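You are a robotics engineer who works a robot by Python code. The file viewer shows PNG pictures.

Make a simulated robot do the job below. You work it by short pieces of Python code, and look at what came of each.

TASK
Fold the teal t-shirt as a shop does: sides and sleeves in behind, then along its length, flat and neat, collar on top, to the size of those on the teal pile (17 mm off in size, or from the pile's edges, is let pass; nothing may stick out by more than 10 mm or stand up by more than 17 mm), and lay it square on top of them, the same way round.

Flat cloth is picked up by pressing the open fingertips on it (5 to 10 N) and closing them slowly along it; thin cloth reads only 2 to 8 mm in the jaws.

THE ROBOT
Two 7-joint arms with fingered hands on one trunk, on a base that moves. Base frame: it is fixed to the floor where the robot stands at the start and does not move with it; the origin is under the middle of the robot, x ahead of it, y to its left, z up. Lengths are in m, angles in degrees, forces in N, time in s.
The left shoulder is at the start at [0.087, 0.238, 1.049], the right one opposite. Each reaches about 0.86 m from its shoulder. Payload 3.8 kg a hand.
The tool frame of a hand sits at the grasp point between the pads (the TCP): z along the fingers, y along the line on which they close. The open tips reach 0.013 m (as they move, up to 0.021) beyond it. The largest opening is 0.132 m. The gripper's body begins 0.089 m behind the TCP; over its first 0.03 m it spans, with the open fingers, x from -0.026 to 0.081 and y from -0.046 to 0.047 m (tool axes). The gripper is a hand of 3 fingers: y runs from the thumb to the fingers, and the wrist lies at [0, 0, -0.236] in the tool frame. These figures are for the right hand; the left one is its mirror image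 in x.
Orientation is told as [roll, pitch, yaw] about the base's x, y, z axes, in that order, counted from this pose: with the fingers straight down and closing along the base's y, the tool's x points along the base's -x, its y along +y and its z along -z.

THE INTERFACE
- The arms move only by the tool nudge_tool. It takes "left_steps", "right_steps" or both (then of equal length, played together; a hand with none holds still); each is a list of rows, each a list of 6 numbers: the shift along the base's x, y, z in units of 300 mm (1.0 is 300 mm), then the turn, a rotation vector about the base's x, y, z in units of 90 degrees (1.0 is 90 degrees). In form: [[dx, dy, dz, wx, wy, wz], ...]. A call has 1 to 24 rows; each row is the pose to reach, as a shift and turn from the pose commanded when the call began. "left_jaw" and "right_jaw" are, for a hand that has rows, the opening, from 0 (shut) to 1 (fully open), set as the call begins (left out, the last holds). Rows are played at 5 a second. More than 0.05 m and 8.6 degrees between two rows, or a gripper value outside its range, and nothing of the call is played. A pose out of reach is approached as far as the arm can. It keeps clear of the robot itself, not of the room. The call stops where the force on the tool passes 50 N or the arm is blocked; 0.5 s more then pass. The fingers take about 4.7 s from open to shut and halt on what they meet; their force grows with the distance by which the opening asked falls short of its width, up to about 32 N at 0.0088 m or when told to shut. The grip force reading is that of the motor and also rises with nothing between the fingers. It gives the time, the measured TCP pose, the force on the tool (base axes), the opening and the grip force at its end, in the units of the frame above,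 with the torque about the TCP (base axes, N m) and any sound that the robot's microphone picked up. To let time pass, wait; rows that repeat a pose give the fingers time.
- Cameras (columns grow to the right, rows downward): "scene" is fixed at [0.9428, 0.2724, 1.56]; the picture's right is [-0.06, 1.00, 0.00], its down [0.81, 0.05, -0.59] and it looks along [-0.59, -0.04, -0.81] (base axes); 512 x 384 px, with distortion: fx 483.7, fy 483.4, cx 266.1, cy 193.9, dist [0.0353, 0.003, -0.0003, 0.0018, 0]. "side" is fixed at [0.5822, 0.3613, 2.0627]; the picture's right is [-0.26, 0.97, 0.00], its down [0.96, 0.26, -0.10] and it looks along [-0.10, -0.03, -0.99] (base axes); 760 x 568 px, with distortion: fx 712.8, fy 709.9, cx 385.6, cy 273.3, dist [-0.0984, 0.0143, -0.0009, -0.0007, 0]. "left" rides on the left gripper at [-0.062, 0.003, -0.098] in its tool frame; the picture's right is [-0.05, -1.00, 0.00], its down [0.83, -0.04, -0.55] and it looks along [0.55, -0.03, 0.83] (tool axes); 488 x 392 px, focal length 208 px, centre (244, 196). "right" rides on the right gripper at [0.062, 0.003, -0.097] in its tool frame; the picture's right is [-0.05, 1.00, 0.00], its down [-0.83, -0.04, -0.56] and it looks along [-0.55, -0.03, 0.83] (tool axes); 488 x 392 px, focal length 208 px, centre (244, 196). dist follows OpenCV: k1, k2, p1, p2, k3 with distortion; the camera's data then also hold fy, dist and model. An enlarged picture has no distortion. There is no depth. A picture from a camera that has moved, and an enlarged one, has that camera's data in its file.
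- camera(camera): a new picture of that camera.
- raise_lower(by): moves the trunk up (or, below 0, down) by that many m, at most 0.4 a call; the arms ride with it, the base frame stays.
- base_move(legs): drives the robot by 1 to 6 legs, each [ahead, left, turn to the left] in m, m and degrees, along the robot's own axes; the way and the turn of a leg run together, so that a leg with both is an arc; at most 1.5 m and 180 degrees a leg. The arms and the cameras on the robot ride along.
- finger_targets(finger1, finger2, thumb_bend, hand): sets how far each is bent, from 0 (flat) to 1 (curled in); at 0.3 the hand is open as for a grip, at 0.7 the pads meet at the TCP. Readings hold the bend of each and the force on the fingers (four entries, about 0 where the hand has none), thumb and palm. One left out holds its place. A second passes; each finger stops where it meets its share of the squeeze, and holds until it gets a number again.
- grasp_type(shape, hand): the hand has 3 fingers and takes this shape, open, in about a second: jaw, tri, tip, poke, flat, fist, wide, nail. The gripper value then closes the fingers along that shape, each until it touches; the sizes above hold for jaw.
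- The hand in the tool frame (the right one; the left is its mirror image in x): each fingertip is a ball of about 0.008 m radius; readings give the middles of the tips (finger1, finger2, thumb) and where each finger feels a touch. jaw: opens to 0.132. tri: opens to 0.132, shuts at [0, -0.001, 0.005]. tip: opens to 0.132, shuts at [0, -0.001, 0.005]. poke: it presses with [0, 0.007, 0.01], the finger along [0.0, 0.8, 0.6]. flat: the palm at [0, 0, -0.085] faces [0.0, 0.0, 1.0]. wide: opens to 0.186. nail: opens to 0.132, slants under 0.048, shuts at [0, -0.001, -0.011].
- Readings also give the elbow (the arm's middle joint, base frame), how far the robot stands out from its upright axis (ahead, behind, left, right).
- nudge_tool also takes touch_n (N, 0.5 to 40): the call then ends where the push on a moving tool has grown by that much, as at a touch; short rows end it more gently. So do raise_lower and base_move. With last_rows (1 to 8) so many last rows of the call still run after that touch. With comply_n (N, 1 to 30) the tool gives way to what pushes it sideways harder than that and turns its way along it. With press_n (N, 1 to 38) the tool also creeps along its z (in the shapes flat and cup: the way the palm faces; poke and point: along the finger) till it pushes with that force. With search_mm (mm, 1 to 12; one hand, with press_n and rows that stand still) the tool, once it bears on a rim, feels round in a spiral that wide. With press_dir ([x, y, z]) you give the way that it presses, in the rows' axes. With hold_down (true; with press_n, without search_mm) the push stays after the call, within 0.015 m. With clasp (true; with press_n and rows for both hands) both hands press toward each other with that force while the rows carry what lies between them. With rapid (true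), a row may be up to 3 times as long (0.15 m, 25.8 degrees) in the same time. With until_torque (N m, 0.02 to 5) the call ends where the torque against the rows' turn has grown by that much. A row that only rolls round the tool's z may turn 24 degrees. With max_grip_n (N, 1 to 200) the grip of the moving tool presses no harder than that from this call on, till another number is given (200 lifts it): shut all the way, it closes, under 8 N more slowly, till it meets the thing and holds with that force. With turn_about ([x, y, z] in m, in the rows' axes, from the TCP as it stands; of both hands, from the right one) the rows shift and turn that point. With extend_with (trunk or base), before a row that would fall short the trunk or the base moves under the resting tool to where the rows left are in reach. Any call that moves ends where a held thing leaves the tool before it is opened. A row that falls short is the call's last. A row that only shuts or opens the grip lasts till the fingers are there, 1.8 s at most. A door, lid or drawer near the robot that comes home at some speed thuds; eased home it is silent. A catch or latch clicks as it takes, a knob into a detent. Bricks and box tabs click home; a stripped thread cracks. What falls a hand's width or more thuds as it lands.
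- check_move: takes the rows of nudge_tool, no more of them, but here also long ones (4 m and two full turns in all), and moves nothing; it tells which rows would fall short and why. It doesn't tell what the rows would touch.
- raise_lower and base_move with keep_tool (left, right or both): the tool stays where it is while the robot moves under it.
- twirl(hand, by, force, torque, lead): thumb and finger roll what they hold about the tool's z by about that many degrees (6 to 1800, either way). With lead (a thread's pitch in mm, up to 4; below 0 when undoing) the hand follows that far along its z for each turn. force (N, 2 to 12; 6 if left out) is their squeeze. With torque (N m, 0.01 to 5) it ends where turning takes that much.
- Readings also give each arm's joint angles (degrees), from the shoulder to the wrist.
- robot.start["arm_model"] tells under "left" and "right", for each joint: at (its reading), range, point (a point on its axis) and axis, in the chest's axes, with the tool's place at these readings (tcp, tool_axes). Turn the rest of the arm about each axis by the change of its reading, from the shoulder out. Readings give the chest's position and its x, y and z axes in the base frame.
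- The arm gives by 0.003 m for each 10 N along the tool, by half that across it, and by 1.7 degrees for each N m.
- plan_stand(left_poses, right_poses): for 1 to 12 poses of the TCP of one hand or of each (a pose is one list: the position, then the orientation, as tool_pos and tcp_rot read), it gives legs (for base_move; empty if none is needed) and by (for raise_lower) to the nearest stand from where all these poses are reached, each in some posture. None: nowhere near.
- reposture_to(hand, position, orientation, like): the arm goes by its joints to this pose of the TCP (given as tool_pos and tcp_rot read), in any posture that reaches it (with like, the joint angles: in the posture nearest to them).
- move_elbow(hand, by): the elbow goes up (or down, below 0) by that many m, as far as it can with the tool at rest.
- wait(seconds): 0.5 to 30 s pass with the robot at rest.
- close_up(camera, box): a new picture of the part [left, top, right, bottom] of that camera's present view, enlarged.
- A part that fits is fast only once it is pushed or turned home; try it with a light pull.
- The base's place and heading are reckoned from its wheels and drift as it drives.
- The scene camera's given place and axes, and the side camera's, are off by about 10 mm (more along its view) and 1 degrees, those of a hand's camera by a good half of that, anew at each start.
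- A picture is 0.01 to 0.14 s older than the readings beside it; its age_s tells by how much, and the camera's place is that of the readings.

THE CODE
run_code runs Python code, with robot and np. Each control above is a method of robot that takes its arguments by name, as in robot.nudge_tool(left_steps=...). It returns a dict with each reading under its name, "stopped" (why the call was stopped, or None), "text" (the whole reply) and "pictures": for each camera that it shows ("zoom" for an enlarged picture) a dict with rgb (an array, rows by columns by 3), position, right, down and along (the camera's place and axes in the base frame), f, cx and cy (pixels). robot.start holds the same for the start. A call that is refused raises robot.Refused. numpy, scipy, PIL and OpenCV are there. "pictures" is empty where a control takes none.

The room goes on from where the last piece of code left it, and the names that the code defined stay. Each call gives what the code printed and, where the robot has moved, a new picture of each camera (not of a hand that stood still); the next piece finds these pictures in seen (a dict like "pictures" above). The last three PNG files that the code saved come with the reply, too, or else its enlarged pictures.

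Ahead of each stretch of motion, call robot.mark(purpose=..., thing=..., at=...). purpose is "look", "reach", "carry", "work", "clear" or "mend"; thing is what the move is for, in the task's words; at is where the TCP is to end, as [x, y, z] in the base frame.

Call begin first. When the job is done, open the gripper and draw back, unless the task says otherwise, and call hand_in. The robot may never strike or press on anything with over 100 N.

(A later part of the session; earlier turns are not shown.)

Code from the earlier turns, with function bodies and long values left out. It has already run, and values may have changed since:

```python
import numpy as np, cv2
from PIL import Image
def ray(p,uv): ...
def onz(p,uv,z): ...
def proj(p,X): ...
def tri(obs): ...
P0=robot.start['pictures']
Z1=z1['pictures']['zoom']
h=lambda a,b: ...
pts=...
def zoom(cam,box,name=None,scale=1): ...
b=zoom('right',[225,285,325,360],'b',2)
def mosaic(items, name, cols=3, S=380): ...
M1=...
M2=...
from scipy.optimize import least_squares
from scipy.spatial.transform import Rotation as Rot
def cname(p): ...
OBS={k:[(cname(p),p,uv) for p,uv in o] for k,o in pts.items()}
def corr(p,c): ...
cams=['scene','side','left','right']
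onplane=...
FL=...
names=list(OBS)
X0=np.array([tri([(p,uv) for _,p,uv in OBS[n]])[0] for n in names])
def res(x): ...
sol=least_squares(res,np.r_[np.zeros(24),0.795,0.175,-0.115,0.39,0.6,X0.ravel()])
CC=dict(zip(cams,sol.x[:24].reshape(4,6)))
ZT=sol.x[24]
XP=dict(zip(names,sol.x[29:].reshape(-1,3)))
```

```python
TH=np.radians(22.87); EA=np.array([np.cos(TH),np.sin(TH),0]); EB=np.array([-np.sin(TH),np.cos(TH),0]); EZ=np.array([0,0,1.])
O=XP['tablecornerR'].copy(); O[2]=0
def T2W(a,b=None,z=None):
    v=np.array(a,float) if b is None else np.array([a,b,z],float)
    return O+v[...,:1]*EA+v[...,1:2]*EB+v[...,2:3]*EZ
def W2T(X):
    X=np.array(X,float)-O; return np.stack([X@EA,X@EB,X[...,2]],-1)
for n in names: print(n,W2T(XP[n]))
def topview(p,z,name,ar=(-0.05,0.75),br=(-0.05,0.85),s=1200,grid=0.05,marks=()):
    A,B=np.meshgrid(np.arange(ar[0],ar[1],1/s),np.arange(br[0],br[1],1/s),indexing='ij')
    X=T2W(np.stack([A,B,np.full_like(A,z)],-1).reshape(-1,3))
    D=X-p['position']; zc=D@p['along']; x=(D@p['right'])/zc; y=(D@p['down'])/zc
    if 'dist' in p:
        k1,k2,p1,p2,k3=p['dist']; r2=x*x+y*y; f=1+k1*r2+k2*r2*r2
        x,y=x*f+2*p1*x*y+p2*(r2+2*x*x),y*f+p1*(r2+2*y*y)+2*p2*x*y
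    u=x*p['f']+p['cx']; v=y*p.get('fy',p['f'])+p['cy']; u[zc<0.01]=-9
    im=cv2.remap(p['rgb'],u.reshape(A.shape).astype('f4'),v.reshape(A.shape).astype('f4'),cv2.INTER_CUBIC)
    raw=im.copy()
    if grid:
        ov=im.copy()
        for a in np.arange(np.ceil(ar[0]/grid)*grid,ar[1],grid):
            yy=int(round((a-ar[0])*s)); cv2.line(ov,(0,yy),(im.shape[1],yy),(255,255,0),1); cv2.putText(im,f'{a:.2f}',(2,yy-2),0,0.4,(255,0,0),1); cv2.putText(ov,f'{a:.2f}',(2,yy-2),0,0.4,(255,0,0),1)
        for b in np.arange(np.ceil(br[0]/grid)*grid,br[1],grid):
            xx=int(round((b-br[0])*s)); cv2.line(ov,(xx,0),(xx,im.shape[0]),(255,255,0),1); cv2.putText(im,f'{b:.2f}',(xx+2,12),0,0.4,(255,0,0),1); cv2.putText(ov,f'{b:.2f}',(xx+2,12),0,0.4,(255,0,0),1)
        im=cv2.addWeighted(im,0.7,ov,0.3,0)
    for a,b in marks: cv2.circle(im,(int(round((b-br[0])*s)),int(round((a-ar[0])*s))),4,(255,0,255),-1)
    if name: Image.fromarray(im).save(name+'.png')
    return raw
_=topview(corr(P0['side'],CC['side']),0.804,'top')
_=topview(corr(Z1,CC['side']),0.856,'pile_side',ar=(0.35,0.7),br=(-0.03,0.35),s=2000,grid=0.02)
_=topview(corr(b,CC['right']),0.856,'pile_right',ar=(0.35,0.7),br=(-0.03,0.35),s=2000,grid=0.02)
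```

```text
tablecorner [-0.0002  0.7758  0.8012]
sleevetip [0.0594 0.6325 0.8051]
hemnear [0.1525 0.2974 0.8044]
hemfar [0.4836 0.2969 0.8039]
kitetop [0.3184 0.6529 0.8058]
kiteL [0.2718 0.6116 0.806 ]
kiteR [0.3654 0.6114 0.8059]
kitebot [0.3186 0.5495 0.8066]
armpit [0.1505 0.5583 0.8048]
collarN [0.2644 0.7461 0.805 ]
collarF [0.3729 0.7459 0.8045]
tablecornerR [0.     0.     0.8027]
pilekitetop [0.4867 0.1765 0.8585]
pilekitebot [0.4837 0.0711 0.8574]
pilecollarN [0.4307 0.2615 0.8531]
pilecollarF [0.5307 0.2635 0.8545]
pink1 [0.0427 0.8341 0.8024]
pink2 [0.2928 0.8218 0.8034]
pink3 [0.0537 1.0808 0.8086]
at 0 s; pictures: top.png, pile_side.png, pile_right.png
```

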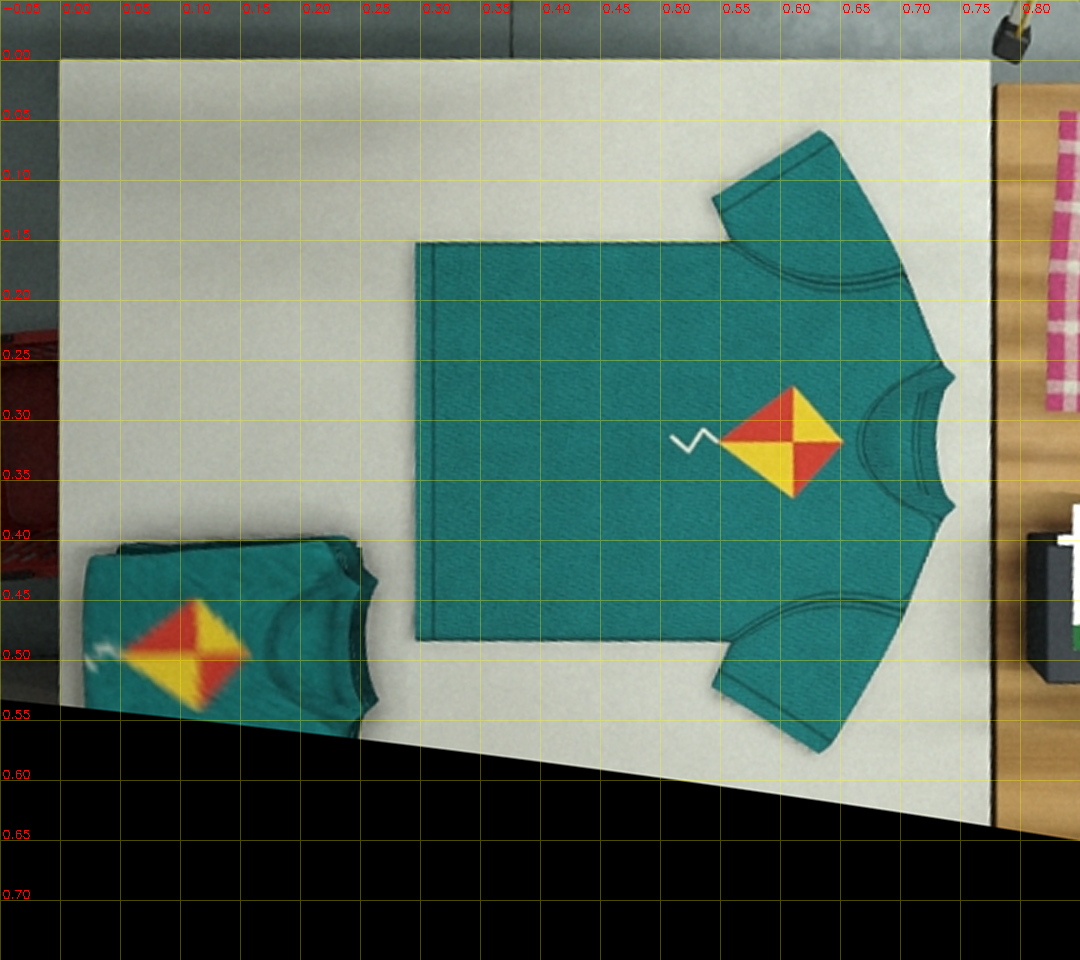

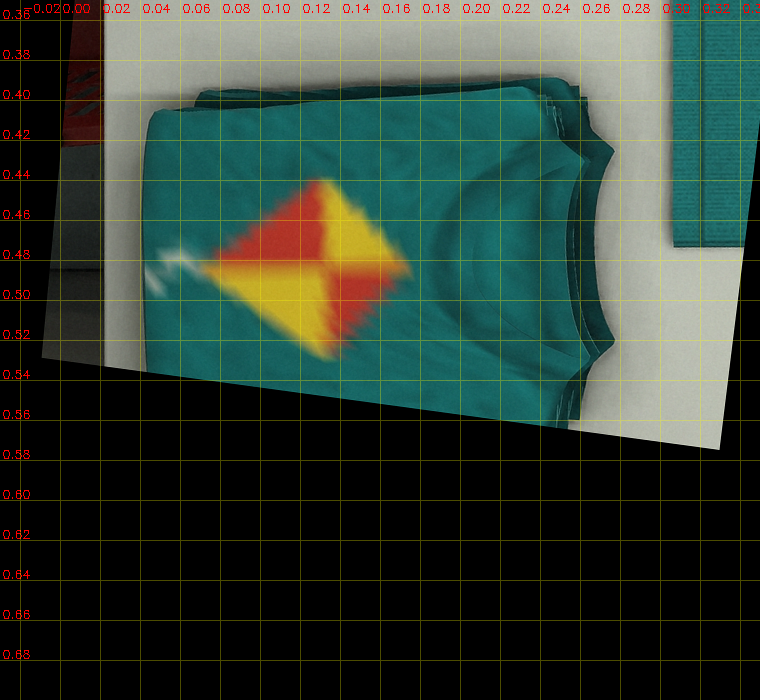

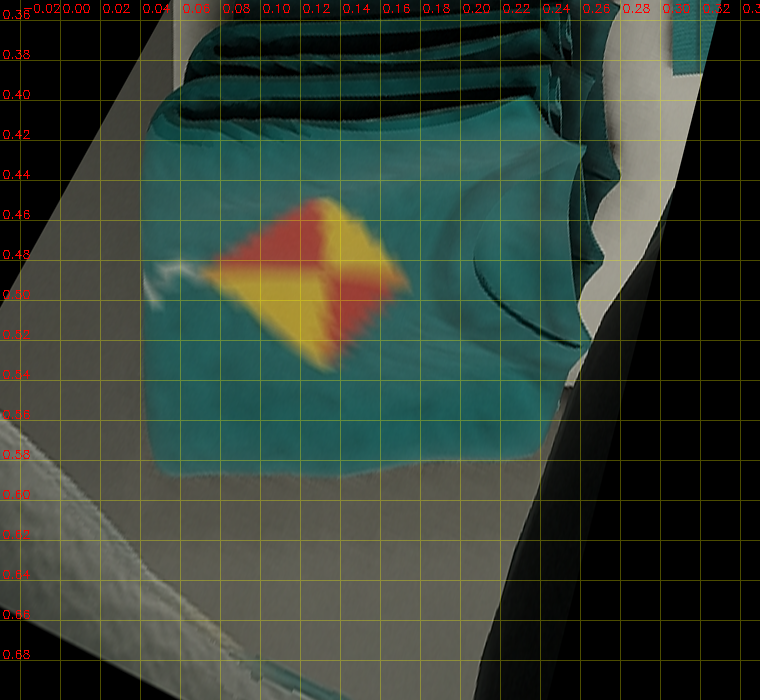

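```python
a1=zoom('side',[170,0,450,190],'a',1)
a2=zoom('scene',[60,0,320,230],'b',2)
a3=zoom('left',[270,100,488,392],'c',2)
yaw0=22.87
def pose(a,b,z,yaw): return list(np.round(T2W(a,b,z),4))+[0,0,yaw0+yaw]
for yl,yr in [(90,90),(-90,-90),(-90,90),(90,-90)]:
    r=robot.plan_stand(left_poses=[pose(0.23,0.695,0.81,yl),pose(0.405,0.695,0.81,yl),pose(0.40,0.695,1.0,yl)],right_poses=[pose(0.23,0.32,0.81,yr),pose(0.405,0.32,0.81,yr),pose(0.4,0.32,1.0,yr)])
    print(yl,yr,r['text'])
print(W2T([0,0,0]))
```

```text
90 90 legs: [[0.3, 0.15, 0.0], [0.0, 0.0, 15.0]]
by: 0.0
-90 -90 legs: [[0.3, 0.15, 0.0], [0.0, 0.0, 15.0]]
by: 0.0
-90 90 legs: [[0.3, 0.15, 0.0], [0.0, 0.0, 15.0]]
by: 0.0
90 -90 legs: [[0.3, 0.15, 0.0], [0.0, 0.0, 15.0]]
by: 0.0
[-0.4578  0.4426  0.    ]
at 0 s; pictures: scene, side, a.png, b.png, c.png
```

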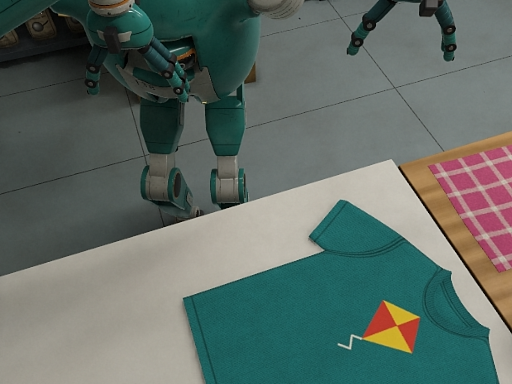

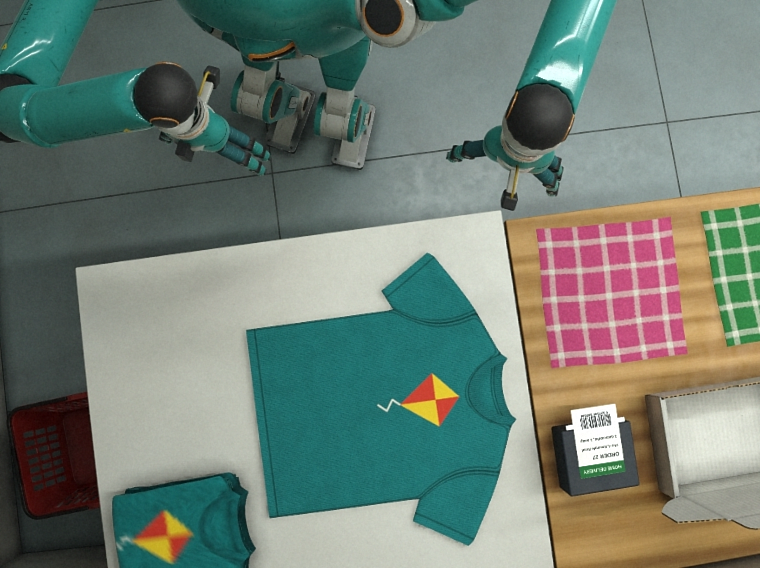

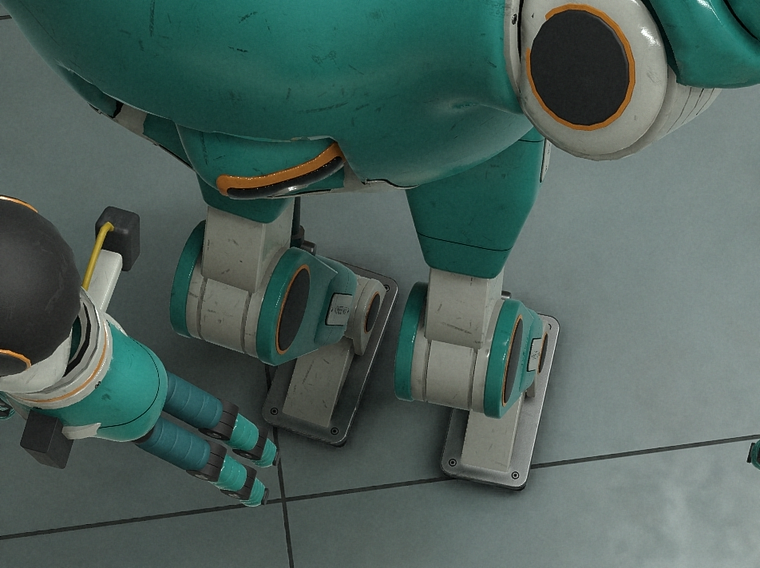

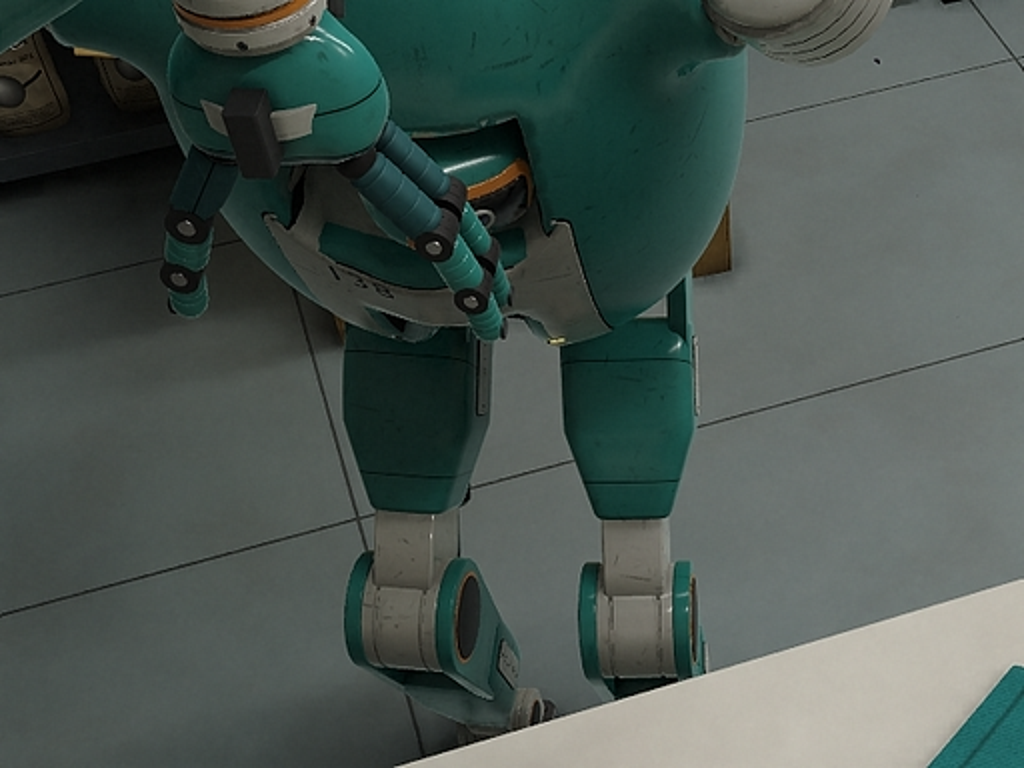

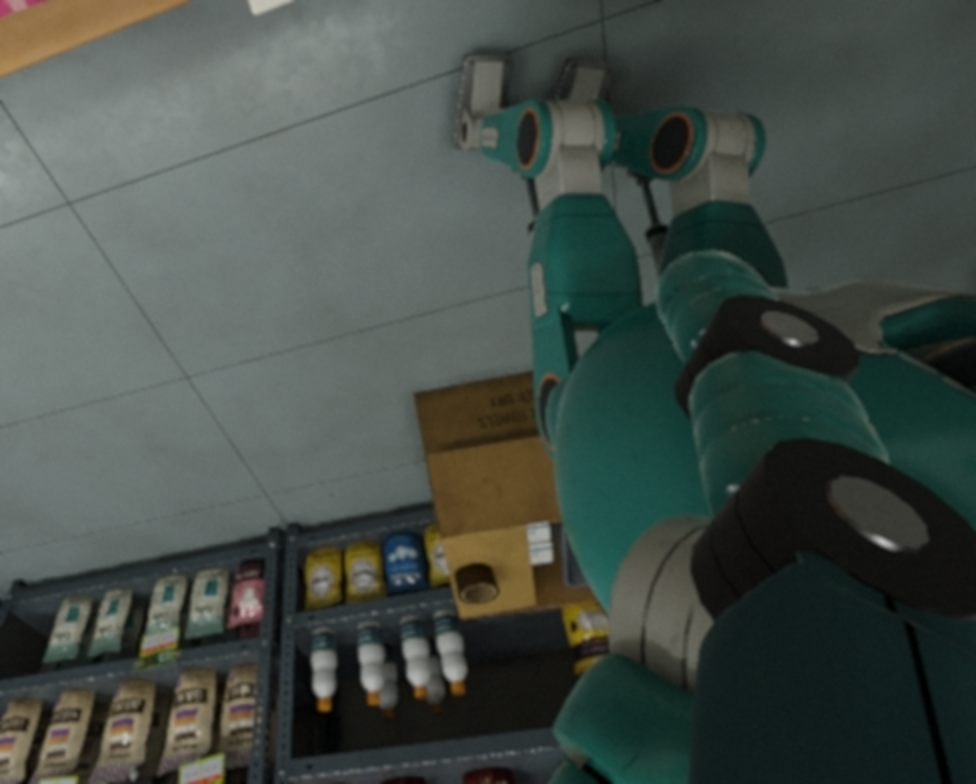

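```python
A1=corr(a1,CC['side']);A2=corr(a2,CC['scene']);A3=corr(a3,CC['left'])
print('rim',tri([(A1,(338,150)),(A2,h(526,163))]))
print('corner of belly',tri([(A1,(410,186)),(A2,h(568,222))]))
print('knee L',tri([(A1,(450,405)),(A2,h(635,678)),(A3,h(578,103))]))
print('belly led at y=0.05?',[onz(A2,h(556,341),z) for z in (0.7,0.75,0.8,0.85)])
R0=corr(P0['right'],CC['right'])
print('legs',W2T(onz(R0,[(336,60),(203,129)],0)))
print('table far edge',W2T(onz(R0,[(435,306),(488,296),(225,318)],0.802)))
AM=robot.start['arm_model']
def fk(side,q):
    m=AM[side]; R=np.eye(3); t=np.zeros(3); pts_=[]
    for i in range(7):
        p=np.array(m['point'][i]); ax=np.array(m['axis'][i]); ax=ax/np.linalg.norm(ax)
        pts_.append(R@p+t)
        Ri=Rot.from_rotvec(ax*np.radians(q[i]-m['at'][i])).as_matrix()
        t=t+R@(p-Ri@p); R=R@Ri
    return R@np.array(m['tcp'])+t, R@np.array(m['tool_axes']).T, np.array(pts_)
ch_p=np.array(robot.start['chest position']); ch_R=np.array(robot.start['chest axes']).T
for s in('left','right'):
    p,R,J=fk(s,AM[s]['at']); print(s,ch_R@p+ch_p,'\n',ch_R@R,'\n',J@ch_R.T+ch_p)
```

```text
rim (array([0.1442, 0.0746, 0.9494]), [0.0012, 0.0012])
corner of belly (array([0.1347, 0.1027, 0.8967]), [0.0084, 0.0084])
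knee L (array([0.1393, 0.097 , 0.4133]), [0.0056, 0.0063, 0.0073])
belly led at y=0.05? [array([[0.0334, 0.0495, 0.7   ]]), array([[0.0865, 0.0625, 0.75  ]]), array([[0.1395, 0.0755, 0.8   ]]), array([[0.1926, 0.0885, 0.85  ]])]
legs [[0.0363 0.7478 0.    ]
 [0.0328 0.0265 0.    ]]
table far edge [[ 0.6741  0.6108  0.802 ]
 [ 0.6843  0.751   0.802 ]
 [ 0.4444 -0.0013  0.802 ]]
left [0.2957 0.4487 1.075 ] 
 [[-1.0001 -0.0005  0.0004]
 [-0.0005  1.     -0.0001]
 [-0.0004 -0.0002 -1.0001]] 
 [[0.0629 0.1738 1.0457]
 [0.087  0.2384 1.0489]
 [0.0529 0.3047 1.1105]
 [0.0006 0.4639 1.2645]
 [0.0954 0.473  1.294 ]
 [0.2956 0.4487 1.3114]
 [0.2956 0.4487 1.2564]]
right [0.3722 0.0306 1.0364] 
 [[-1.      0.0019 -0.003 ]
 [ 0.0019  1.     -0.0097]
 [ 0.003  -0.0097 -1.    ]] 
 [[ 0.0629 -0.174   1.0457]
 [ 0.092  -0.2334  1.0653]
 [ 0.1869 -0.2408  1.083 ]
 [ 0.4076 -0.2319  1.1382]
 [ 0.4158 -0.1452  1.1867]
 [ 0.3729  0.0329  1.2727]
 [ 0.3727  0.0323  1.2177]]
at 0 s; pictures: none, as the robot has not moved
```

```python
RD=np.diag([-1.,1,-1])
def Rz(d): return Rot.from_euler('z',d,degrees=True).as_matrix()
def Rv(ax,d): return Rot.from_rotvec(np.array(ax,float)*np.radians(d)).as_matrix()
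def toolT(yaw,ta=0,tb=0):
    # tool orientation in table axes; ta: fingers lean towards +a, tb: fingers lean towards +b
    return Rv([0,1,0],-ta)@Rv([1,0,0],tb)@Rz(yaw)@RD
def ik(side,pT,RT,base,q0,chp=None,chR=None,w=0.002):
    chp=ch_p if chp is None else chp; chR=ch_R if chR is None else chR
    Rb=Rz(base[2]); pc=chR.T@(Rb.T@(np.array(pT)-np.array([base[0],base[1],0]))-chp); Rc=chR.T@Rb.T@RT
    rg=np.array(AM[side]['range']); mid=rg.mean(1); hw=(rg[:,1]-rg[:,0])/2
    def f(q):
        p,R,_=fk(side,q)
        return np.r_[(p-pc)*10,Rot.from_matrix(R@Rc.T).as_rotvec()*2,w*((q-mid)/hw)**3*5,w*(q-q0)/100]
    s=least_squares(f,np.clip(q0,rg[:,0]+.5,rg[:,1]-.5),bounds=(rg[:,0],rg[:,1]),x_scale=50)
    p,R,J=fk(side,s.x)
    return s.x,np.linalg.norm(p-pc),np.degrees(np.linalg.norm(Rot.from_matrix(R@Rc.T).as_rotvec())),(Rb@(chR@J.T+chp[:,None])).T+np.array([base[0],base[1],0])
base=(-0.20,0.45,0)
for side,bb in(('left',0.695),('right',0.32)):
  for yaw in (90,-90):
    q=np.array(AM[side]['at'],float)
    for y_ in np.linspace(0,yaw,4): q=ik(side,(0.2,bb,0.95),toolT(y_),base,q)[0]
    print(side,yaw)
    for a_,z_,ta in [(0.23,0.82,0),(0.38,0.99,0),(0.18,0.82,25),(0.37,0.82,0),(0.2,0.98,0),(0.36,0.82,-20)]:
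        q,e,er,J=ik(side,(a_,bb,z_),toolT(yaw,ta),base,q); print('  ',a_,z_,ta,np.round(q),round(e,4),round(er,1),J[3].round(2))
```

```text
left 90
   0.23 0.82 0 [-34. 138.  55. 117. -73.  62.  57.] 0.0 0.0 [0.06 0.9  1.19]
   0.38 0.99 0 [-45. 147.  90.  75. -70.  93.  36.] 0.0124 4.2 [0.1  0.86 1.18]
   0.18 0.82 25 [ -66.  123.   87.  144. -116.   69.   85.] 0.0091 2.7 [0.01 0.96 1.13]
   0.37 0.82 0 [-64. 147.  90.  84. -80.  76.  41.] 0.0097 3.2 [0.11 0.88 1.11]
   0.2 0.98 0 [ -9. 131.  57. 116. -56.  85.  54.] 0.0 0.0 [0.   0.92 1.23]
   0.36 0.82 -20 [-65. 147.  90.  78. -68.  84.  34.] 0.0352 11.9 [0.11 0.88 1.11]
left -90
   0.23 0.82 0 [ -35.  137.   56.  117.  -73.   63. -123.] 0.0 0.0 [0.06 0.9  1.19]
   0.38 0.99 0 [ -45.  147.   90.   75.  -70.   93. -144.] 0.0124 4.2 [0.1  0.86 1.18]
   0.18 0.82 25 [ -66.  123.   87.  144. -116.   69.  -95.] 0.0091 2.7 [0.01 0.96 1.13]
   0.37 0.82 0 [ -64.  147.   90.   84.  -80.   76. -139.] 0.0097 3.2 [0.11 0.88 1.11]
   0.2 0.98 0 [ -12.  131.   60.  116.  -57.   86. -126.] 0.0 0.0 [0.01 0.92 1.22]
   0.36 0.82 -20 [ -65.  147.   90.   78.  -68.   84. -146.] 0.0352 11.9 [0.11 0.88 1.11]
right 90
   0.23 0.82 0 [116.  66. -84. 122.  94. -80. -99.] 0.0 0.0 [0.16 0.03 1.11]
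   0.38 0.99 0 [ 134.   55.  -83.   76.  109.  -97. -129.] 0.0 0.0 [0.17 0.11 1.18]
   0.18 0.82 25 [  83.   51.  -49.  144.   60. -115.  -83.] 0.0133 4.1 [0.15 0.05 0.95]
   0.37 0.82 0 [ 115.   55.  -82.   87.   96.  -83. -122.] 0.0 0.0 [0.19 0.09 1.09]
   0.2 0.98 0 [133.  71. -74. 121. 116. -93. -99.] 0.0 0.0 [0.13 0.03 1.19]
   0.36 0.82 -20 [ 116.   45.  -86.   63.  112.  -97. -137.] 0.0 0.0 [0.21 0.14 1.08]
right -90
   0.23 0.82 0 [116.  66. -84. 122.  94. -79.  81.] 0.0 0.0 [0.16 0.03 1.11]
   0.38 0.99 0 [135.  55. -85.  76. 110. -96.  51.] 0.0 0.0 [0.17 0.11 1.18]
   0.18 0.82 25 [  83.   51.  -49.  144.   60. -115.   97.] 0.0134 4.1 [0.15 0.05 0.95]
   0.37 0.82 0 [115.  55. -83.  88.  96. -83.  58.] 0.0 0.0 [0.19 0.09 1.09]
   0.2 0.98 0 [134.  71. -75. 121. 116. -93.  81.] 0.0 0.0 [0.13 0.03 1.19]
   0.36 0.82 -20 [118.  45. -89.  63. 115. -95.  43.] 0.0 0.0 [0.21 0.14 1.09]
at 0 s; pictures: none, as the robot has not moved
```

```python
rng=np.random.default_rng(0)
def multi(side,pT,RT,base,n=25):
    rg=np.array(AM[side]['range']); out=[]
    for i in range(n):
        q0=rng.uniform(rg[:,0],rg[:,1]); q,e,er,J=ik(side,pT,RT,base,q0); q,e,er,J=ik(side,pT,RT,base,q)
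        if e<0.002 and er<1: out.append((np.round(q),J[3].round(2),np.minimum(q-rg[:,0],rg[:,1]-q).min()))
    out.sort(key=lambda o:-o[2]); return out
for o in multi('left',(0.23,0.695,0.88),toolT(90),base)[:10]: print(*o)
```

```text
[ 114.   87.  -76.  124.  102.  -86. -117.] [0.07 0.95 1.13] 19.65159691396825
[ 114.   87.  -76.  124.  102.  -86. -117.] [0.07 0.95 1.13] 19.647967306897357
[116.  88. -79. 124. -78.  85.  63.] [0.07 0.95 1.14] 19.618612966567696
[116.  88. -79. 124. -78.  85.  63.] [0.07 0.95 1.14] 19.617020917846816
[116.  88. -79. 124. -78.  85.  63.] [0.07 0.95 1.14] 19.61671060427848
[116.  88. -79. 124. -78.  85.  63.] [0.07 0.95 1.14] 19.616394648108766
[ -29.  134.   61.  116.  112.  -72. -125.] [0.04 0.91 1.2 ] 12.726401655349633
[-26. 135.  57. 116. -66.  71.  54.] [0.04 0.91 1.2 ] 11.92507824359788
[-26. 135.  57. 116. -66.  71.  54.] [0.04 0.91 1.2 ] 11.923039858431537
[-26. 135.  57. 116. -66.  71.  54.] [0.04 0.91 1.2 ] 11.923020688809999
at 0 s; pictures: none, as the robot has not moved
```

```python
def show(r,keys=('tool_pos','tcp_rot','ft_force','grip_width','gripper_force','joint angles')):
    print('t',r.get('time_s'),'stopped:',r.get('stopped'))
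    for s in('left','right'):
        print(' ',s,'T',W2T(r[s+'_tool_pos']),*[f"{k}={r.get(s+'_'+k)}" for k in keys[1:]])
robot.mark(purpose='reach',thing='teal t-shirt',at=[float(v) for v in T2W(0.23,0.695,0.86)])
r=robot.base_move(legs=[[0.253,0.059,22.87]])
print(r['text']); show(r); print(W2T(r['robot x, y, heading'][:2]+[0]))
```

```text
time_s: 2.2
left_tool_pos: [0.3323, 0.6377, 1.0749]
left_tcp_rot: [0.0, 0.0, 23.1]
left_ft_force: [0.1, 0.3, 0.1]
left_ft_torque: [-0.04, 0.02, 0.0]
left_grip_width: 0.1319
left_gripper_force: 0.1
left_shape: jaw
left_bend: [0.3, 0.3, 0.3]
left_finger forces: [0.0, 0.1, 0.1, 0.1, 0.1, 0.0]
left_fingertips: [[-0.0121, 0.0741, 0.0047], [0.0121, 0.0739, 0.0047], [-0.0006, -0.0749, 0.004]]
left_joint angles: [74.5, 146.8, -34.9, 112.1, -43.6, 94.9, -83.1]
left_elbow: [0.055, 0.5359, 1.265]
right_tool_pos: [0.5666, 0.283, 1.0363]
right_tcp_rot: [-0.6, 0.2, 23.0]
right_ft_force: [0.1, -0.1, -0.2]
right_ft_torque: [0.02, 0.01, 0.01]
right_grip_width: 0.1319
right_gripper_force: 0.1
right_shape: jaw
right_bend: [0.3, 0.3, 0.3]
right_finger forces: [0.0, 0.0, 0.0, 0.1, 0.0, 0.0]
right_fingertips: [[0.0115, 0.0741, 0.0053], [-0.0125, 0.0732, 0.0045], [-0.0002, -0.0755, 0.0034]]
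right_joint angles: [126.8, 32.2, -48.5, 101.4, 107.8, -115.7, 13.8]
right_elbow: [0.702, 0.0551, 1.1379]
trunk travel left (down, up): [-0.356, 0.125]
robot x, y, heading: [0.2394, 0.1101, 23.1]
stands out: [0.47, 0.28, 0.54, 0.31]
chest position: [0.2781, 0.1264, 1.0554]
chest axes: [[0.808, 0.3444, -0.478], [-0.3921, 0.9199, 0.0], [0.4397, 0.1874, 0.8784]]
t 2.2 stopped: None
  left T [0.0962 0.901  1.0749] tcp_rot=[0.0, 0.0, 23.1] ft_force=[0.1, 0.3, 0.1] grip_width=0.1319 gripper_force=0.1 joint angles=[74.5, 146.8, -34.9, 112.1, -43.6, 94.9, -83.1]
  right T [0.1742 0.4832 1.0363] tcp_rot=[-0.6, 0.2, 23.0] ft_force=[0.1, -0.1, -0.2] grip_width=0.1319 gripper_force=0.1 joint angles=[126.8, 32.2, -48.5, 101.4, 107.8, -115.7, 13.8]
[-0.1944  0.451   0.    ]
at 2 s; pictures: scene, right, left, side
```

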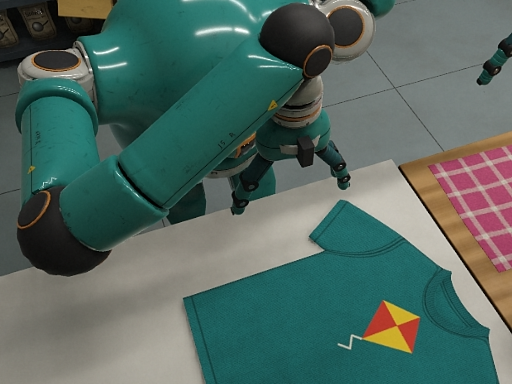

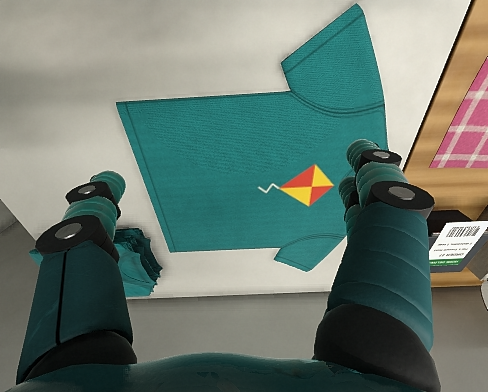

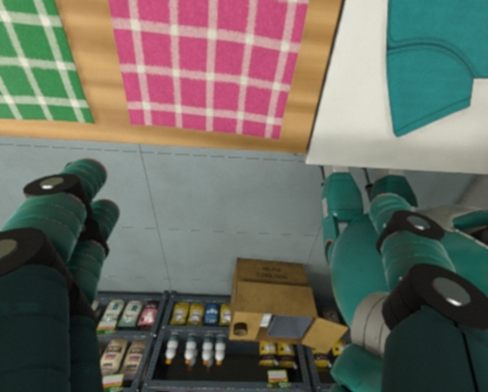

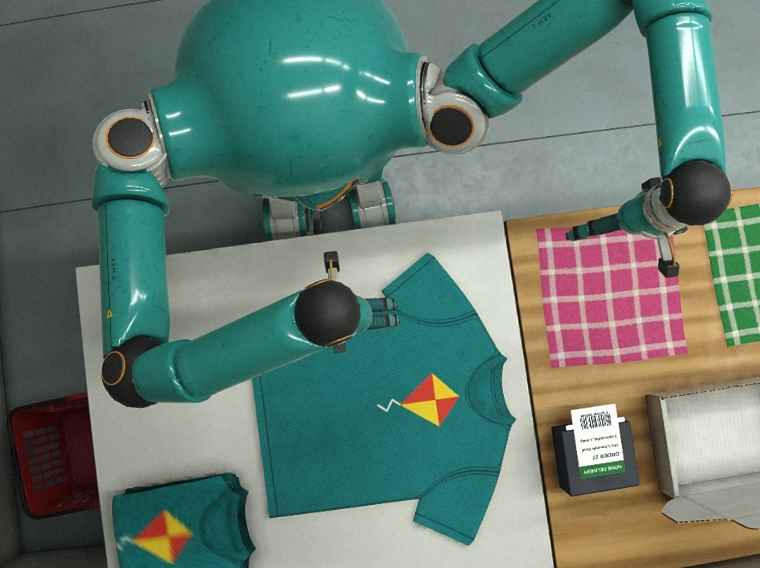

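```python
def Rtool(rot): return Rot.from_euler('xyz',rot,degrees=True).as_matrix()@RD
# hand camera corrections in tool axes
HC={}
for s in('left','right'):
    Rt=Rtool(robot.start[s+'_tcp_rot']); HC[s]=np.r_[Rt.T@CC[s][:3],Rt.T@CC[s][3:]]
def hcorr(p,s,r):
    Rt=Rtool(r[s+'_tcp_rot']); return corr(p,np.r_[Rt@HC[s][:3],Rt@HC[s][3:]])
last=r
S1={k:dict(v) for k,v in seen.items()}
r1=r
zr=zoom('right',[100,0,400,280],'a',2); zl=zoom('left',[240,0,488,190],'b',2)
_=topview(hcorr(zr,'right',r),0.804,'top',ar=(0,0.7),br=(0,0.8))
```

```text
at 2 s; pictures: a.png, b.png, top.png
```

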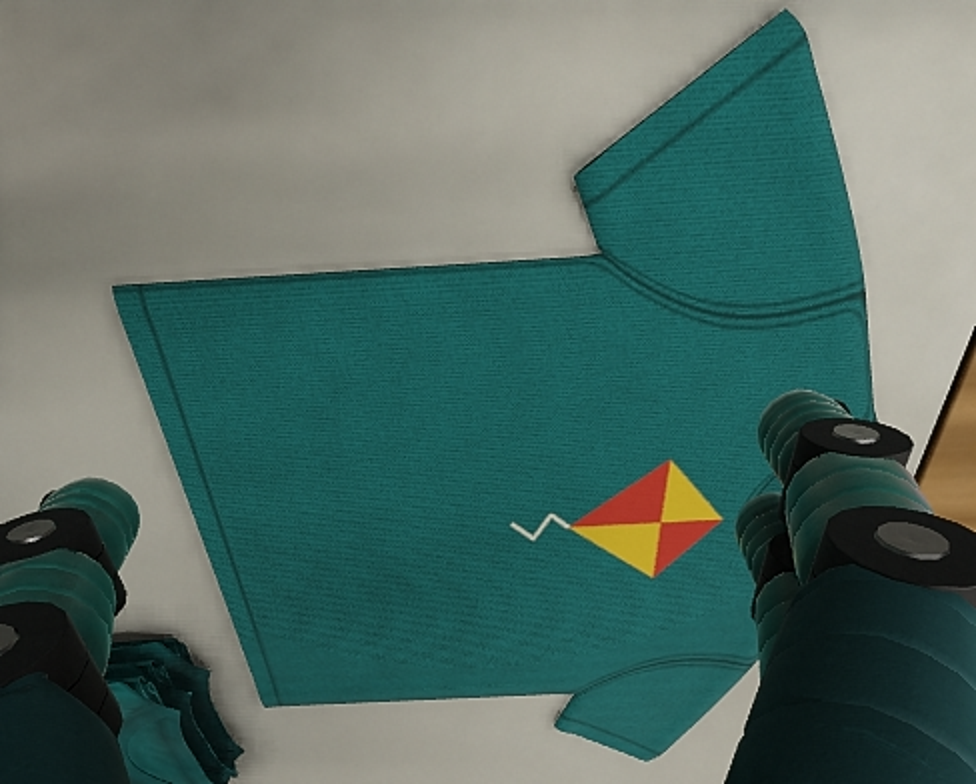

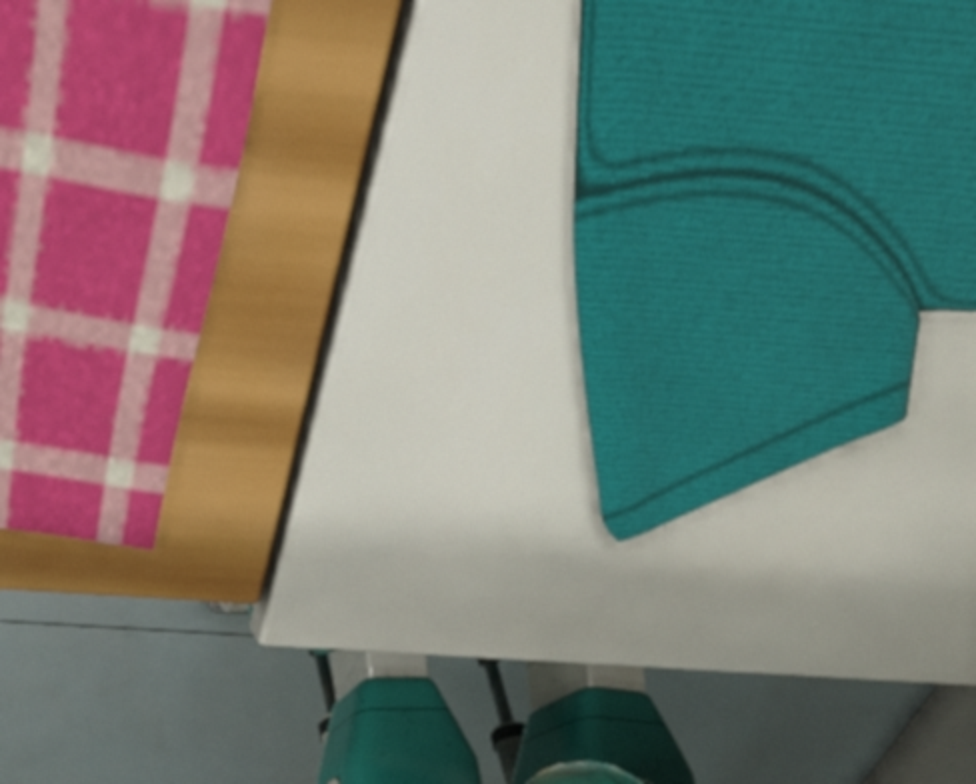

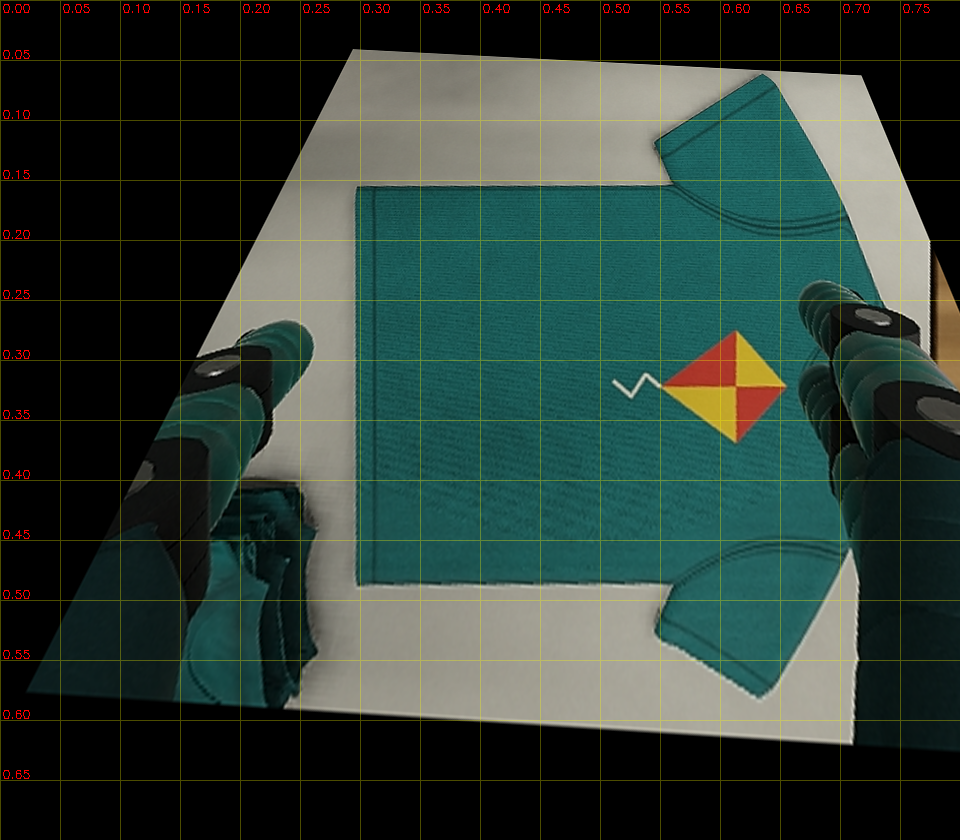

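```python
RT2W=Rz(np.degrees(TH))
def cur(r,s): return W2T(r[s+'_tool_pos']), RT2W.T@Rtool(r[s+'_tcp_rot'])
def torows(start,poses):
    p0,R0=start; rows=[]
    for p,R in poses:
        d=RT2W@(np.array(p)-p0); w=RT2W@Rot.from_matrix(R@R0.T).as_rotvec()
        rows.append([float(v) for v in np.r_[d/0.3,w/(np.pi/2)]])
    return rows
def slerp(R0,R1,t): return Rot.from_rotvec(Rot.from_matrix(R1@R0.T).as_rotvec()*t).as_matrix()@R0
def ease(t): return 0.5*t+0.5*(3*t*t-2*t**3)
def line(A,B,n,e=ease): return [(np.array(A[0])+(np.array(B[0])-np.array(A[0]))*e(i/n),slerp(A[1],B[1],e(i/n))) for i in range(1,n+1)]
def bez(A,C,B,n,e=ease):
    out=[]
    for i in range(1,n+1):
        t=e(i/n); out.append(((1-t)**2*np.array(A[0])+2*t*(1-t)*np.array(C)+t*t*np.array(B[0]),slerp(A[1],B[1],t)))
    return out
CMD={s:cur(last,s) for s in('left','right')}
def chk(L=None,R=None):
    kw={}
    if L: kw['left_steps']=torows(CMD['left'],L)
    if R: kw['right_steps']=torows(CMD['right'],R)
    return robot.check_move(**kw)['text']
def go(L=None,R=None,lj=None,rj=None,quiet=False,**kw):
    global last
    if L: kw['left_steps']=torows(CMD['left'],L)
    if R: kw['right_steps']=torows(CMD['right'],R)
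    if lj is not None: kw['left_jaw']=lj
    if rj is not None: kw['right_jaw']=rj
    r=robot.nudge_tool(**kw); last=r
    for s,P in(('left',L),('right',R)):
        if P:
            m=cur(r,s)
            CMD[s]=m if (r['stopped'] or 'press_n' in kw or np.linalg.norm(m[0]-P[-1][0])>0.006) else (np.array(P[-1][0]),P[-1][1])
    if not quiet: show(r)
    return r
def P(a,b,z,yaw=90,ta=0,tb=0): return (np.array([a,b,z],float),toolT(yaw,ta,tb))
L=bez(CMD['left'],(0.22,0.72,1.02),P(0.234,0.695,0.85),15); R=bez(CMD['right'],(0.23,0.33,1.0),P(0.234,0.322,0.85),15)
print(chk(L,R))
def seq(bb): return [P(0.234,bb,0.815),P(0.30,bb,0.92),P(0.38,bb,0.99),P(0.28,bb,0.9),P(0.20,bb,0.82,ta=25),P(0.38,bb,0.82),P(0.22,bb,0.98),P(0.38,bb,0.82,ta=-20)]
print(chk(L+seq(0.695),R+seq(0.322)))
```

```text
every row is in reach
left fingertips at the last pose, as now bent (base frame): [[0.466, 0.483, 0.845], [0.476, 0.461, 0.845], [0.608, 0.53, 0.846]]
right fingertips at the last pose, as now bent (base frame): [[0.621, 0.118, 0.845], [0.611, 0.14, 0.845], [0.753, 0.187, 0.846]]
left hand would fall short: row 18, 21, 22, 23 (row 18: joint 2 at its end (1 is at the shoulder); short by 0.044 m and 0.0 degrees; another posture of the arm reaches the last pose; with extend_with the robot looks for a place from which the rows are in reach)
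right hand would fall short: row 20 (row 20: joint 4, 6 at its end (1 is at the shoulder); short by 0.01 m and 2.0 degrees; another posture of the arm reaches the last pose; with extend_with the robot looks for a place from which the rows are in reach)
left fingertips at the last pose, as now bent (base frame): [[0.603, 0.541, 0.841], [0.613, 0.519, 0.841], [0.737, 0.585, 0.791]]
right fingertips at the last pose, as now bent (base frame): [[0.758, 0.176, 0.841], [0.748, 0.198, 0.841], [0.882, 0.241, 0.791]]
at 2 s; pictures: scene, side
```

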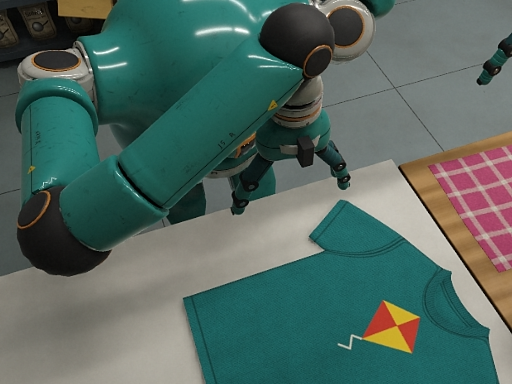

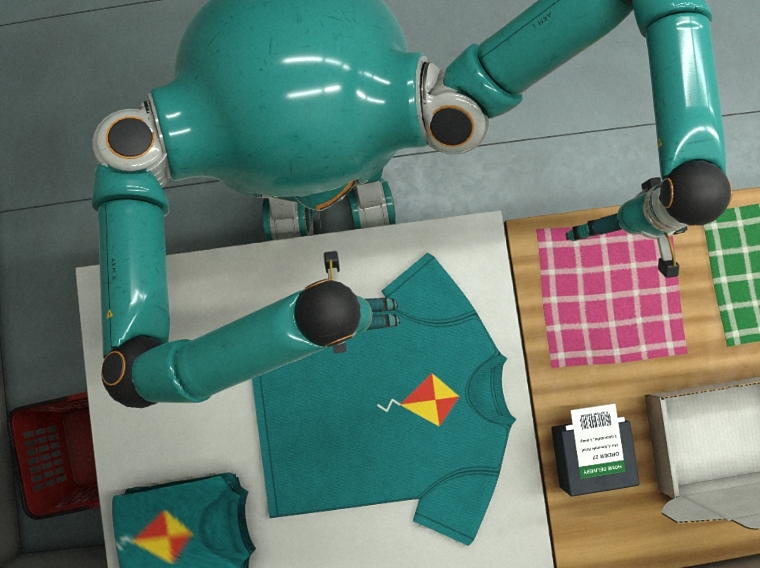

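```python
base=(-0.1944,0.451,0.23)
qT,e,er,J=ik('left',(0.23,0.70,0.92),toolT(90),base,np.array([116,88,-79,124,-78,85,63.])); print(qT.round(),e,er)
q0=np.array(last['left_joint angles'])
def fkT(side,q,base):
    p,R,J=fk(side,q); Rb=Rz(base[2]); o=np.array([base[0],base[1],0])
    return Rb@(ch_R@p+ch_p)+o, Rb@ch_R@R, (Rb@(ch_R@J.T+ch_p[:,None])).T+o
for t in np.linspace(0,1,9):
    p,R_,J=fkT('left',q0+(qT-q0)*t,base); print(p.round(3),R_[:,2].round(2),J[3].round(2))
```

```text
[121.  89. -77. 124. -73.  89.  62.] 1.6225062109447124e-06 0.0006309506356580878
[0.099 0.901 1.075] [ 0.  0. -1.] [-0.2   0.91  1.26]
[0.115 0.898 1.043] [-0.   -0.06 -1.  ] [-0.18  0.94  1.24]
[0.134 0.886 1.014] [-0.01 -0.11 -0.99] [-0.15  0.97  1.21]
[0.154 0.866 0.987] [-0.03 -0.13 -0.99] [-0.12  0.98  1.19]
[0.174 0.839 0.965] [-0.04 -0.14 -0.99] [-0.09  0.99  1.17]
[0.193 0.807 0.948] [-0.05 -0.13 -0.99] [-0.05  0.99  1.15]
[0.209 0.772 0.935] [-0.05 -0.1  -0.99] [-0.01  0.98  1.15]
[0.221 0.736 0.926] [-0.03 -0.06 -1.  ] [0.03 0.97 1.14]
[0.23 0.7  0.92] [-0. -0. -1.] [0.06 0.95 1.15]
at 2 s; pictures: none, as the robot has not moved
```

```python
fl=lambda v:[float(x) for x in v]
robot.mark(purpose='reach',thing='teal t-shirt, near side fold line',at=fl(T2W(0.233,0.695,0.845)))
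r=robot.reposture_to(hand='left',position=fl(T2W(0.23,0.70,0.92)),orientation=[0,0,yaw0+90],like=fl(qT)); last=r; show(r)
CMD['left']=cur(r,'left')
L=line(CMD['left'],P(0.234,0.695,0.845),16); R=bez(CMD['right'],(0.23,0.33,1.0),P(0.234,0.322,0.845),16)
r=go(L,R,lj=0.36,rj=0.36)
print(r['text'])
```

```text
t 5.8 stopped: None
  left T [0.2304 0.7    0.9196] tcp_rot=[-0.1, 0.1, 112.8] ft_force=[-0.4, -1.6, -1.3] grip_width=0.1319 gripper_force=0.1 joint angles=[117.1, 88.3, -72.8, 122.8, -73.4, 90.7, 61.7]
  right T [0.1742 0.4833 1.0364] tcp_rot=[-0.6, 0.2, 23.0] ft_force=[-0.3, 0.1, 0.3] grip_width=0.1319 gripper_force=0.0 joint angles=[126.6, 32.2, -48.6, 101.4, 107.7, -115.6, 13.7]
t 9.5 stopped: None
  left T [0.2341 0.6956 0.8452] tcp_rot=[-0.1, 0.1, 112.9] ft_force=[-0.3, -1.7, -1.2] grip_width=0.0479 gripper_force=0.1 joint angles=[108.9, 85.6, -76.5, 124.6, -82.8, 82.6, 63.6]
  right T [0.2337 0.3221 0.8454] tcp_rot=[0.2, 0.1, 113.0] ft_force=[-1.0, -0.2, 0.8] grip_width=0.0471 gripper_force=0.1 joint angles=[102.9, 63.1, -62.9, 121.1, 92.4, -94.4, -98.5]
time_s: 9.5
left_tool_pos: [0.5392, 0.502, 0.8452]
left_tcp_rot: [-0.1, 0.1, 112.9]
left_ft_force: [-0.3, -1.7, -1.2]
left_ft_torque: [0.32, -0.11, -0.01]
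left_grip_width: 0.0479
left_gripper_force: 0.1
left_shape: jaw
left_bend: [0.56, 0.56, 0.55]
left_finger forces: [0.0, 0.0, 0.0, 0.0, 0.0, 0.0]
left_fingertips: [[-0.0116, 0.0311, 0.0049], [0.0115, 0.0311, 0.0053], [-0.0001, -0.0331, 0.0038]]
left_joint angles: [108.9, 85.6, -76.5, 124.6, -82.8, 82.6, 63.6]
left_elbow: [0.2959, 0.6732, 1.116]
right_tool_pos: [0.684, 0.1577, 0.8454]
right_tcp_rot: [0.2, 0.1, 113.0]
right_ft_force: [-1.0, -0.2, 0.8]
right_ft_torque: [0.04, -0.19, -0.09]
right_grip_width: 0.0471
right_gripper_force: 0.1
right_shape: jaw
right_bend: [0.56, 0.56, 0.56]
right_finger forces: [0.0, 0.0, 0.0, 0.0, 0.0, 0.0]
right_fingertips: [[0.0118, 0.0319, 0.0049], [-0.012, 0.0315, 0.0056], [0.0001, -0.0332, 0.004]]
right_joint angles: [102.9, 63.1, -62.9, 121.1, 92.4, -94.4, -98.5]
right_elbow: [0.73, -0.136, 1.058]
left joints allow a turn about the tool's z of: [230.0, -110.0]
right joints allow a turn about the tool's z of: [270.0, -70.0]
trunk travel left (down, up): [-0.356, 0.125]
robot x, y, heading: [0.2397, 0.1103, 23.1]
stands out: [0.5, 0.28, 0.56, 0.48]
chest position: [0.2779, 0.1265, 1.0561]
chest axes: [[0.8086, 0.3448, -0.4768], [-0.3923, 0.9198, 0.0], [0.4385, 0.187, 0.879]]
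at 9 s; pictures: scene, right, left, side
```

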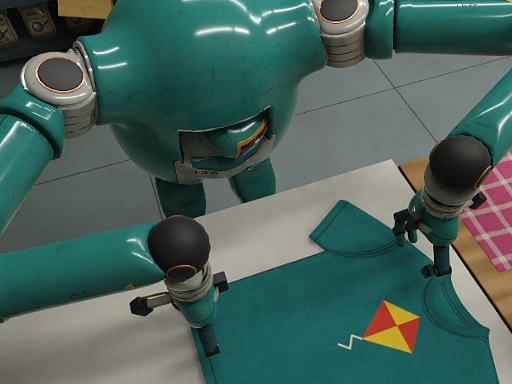

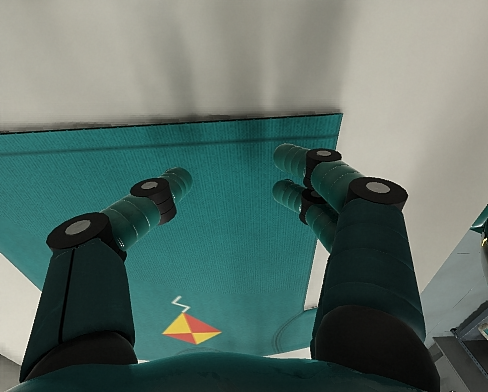

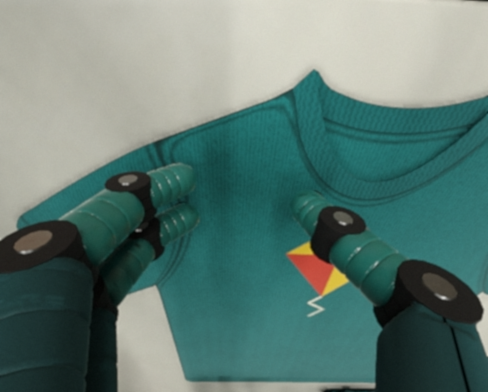

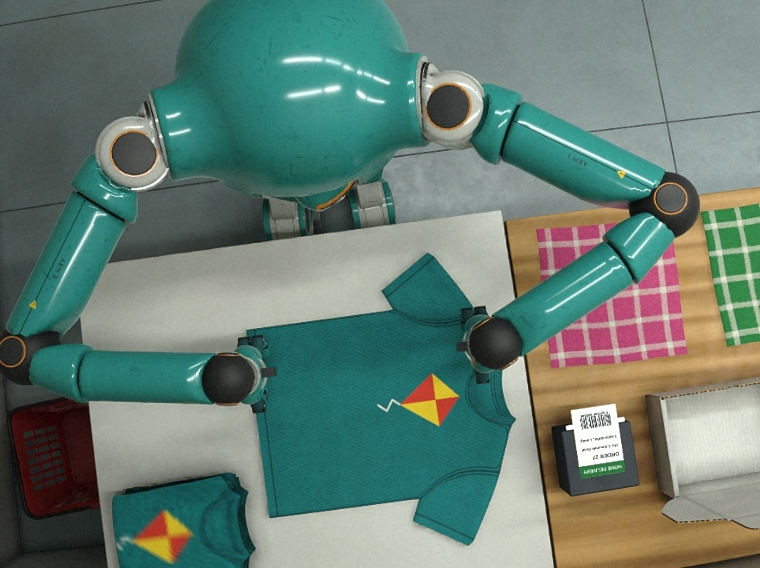

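```python
def tips(r,s):
    return np.array(r[s+'_tool_pos'])+np.array(r[s+'_fingertips'])@Rtool(r[s+'_tcp_rot']).T
for s in('left','right'):
    p=zoom(s,[100,60,390,290]); im=cv2.resize(p['rgb'],None,fx=2,fy=2,interpolation=cv2.INTER_CUBIC)
    for q,col in((p,(255,0,0)),(hcorr(p,s,last),(255,255,0))):
        for X in tips(last,s):
            u=proj(q,X)[0]*2+.5; rad=2*q['f']*0.008/((X-q['position'])@q['along']); cv2.circle(im,(int(u[0]),int(u[1])),int(rad),col,1)
            Y=X.copy();Y[2]=0.805; u=proj(q,Y)[0]*2+.5; cv2.circle(im,(int(u[0]),int(u[1])),4,col,-1)
    Image.fromarray(im).save(s+'.png')
S2={k:dict(v) for k,v in seen.items()}; r2=last
```

```text
at 9 s; pictures: left.png, right.png
```

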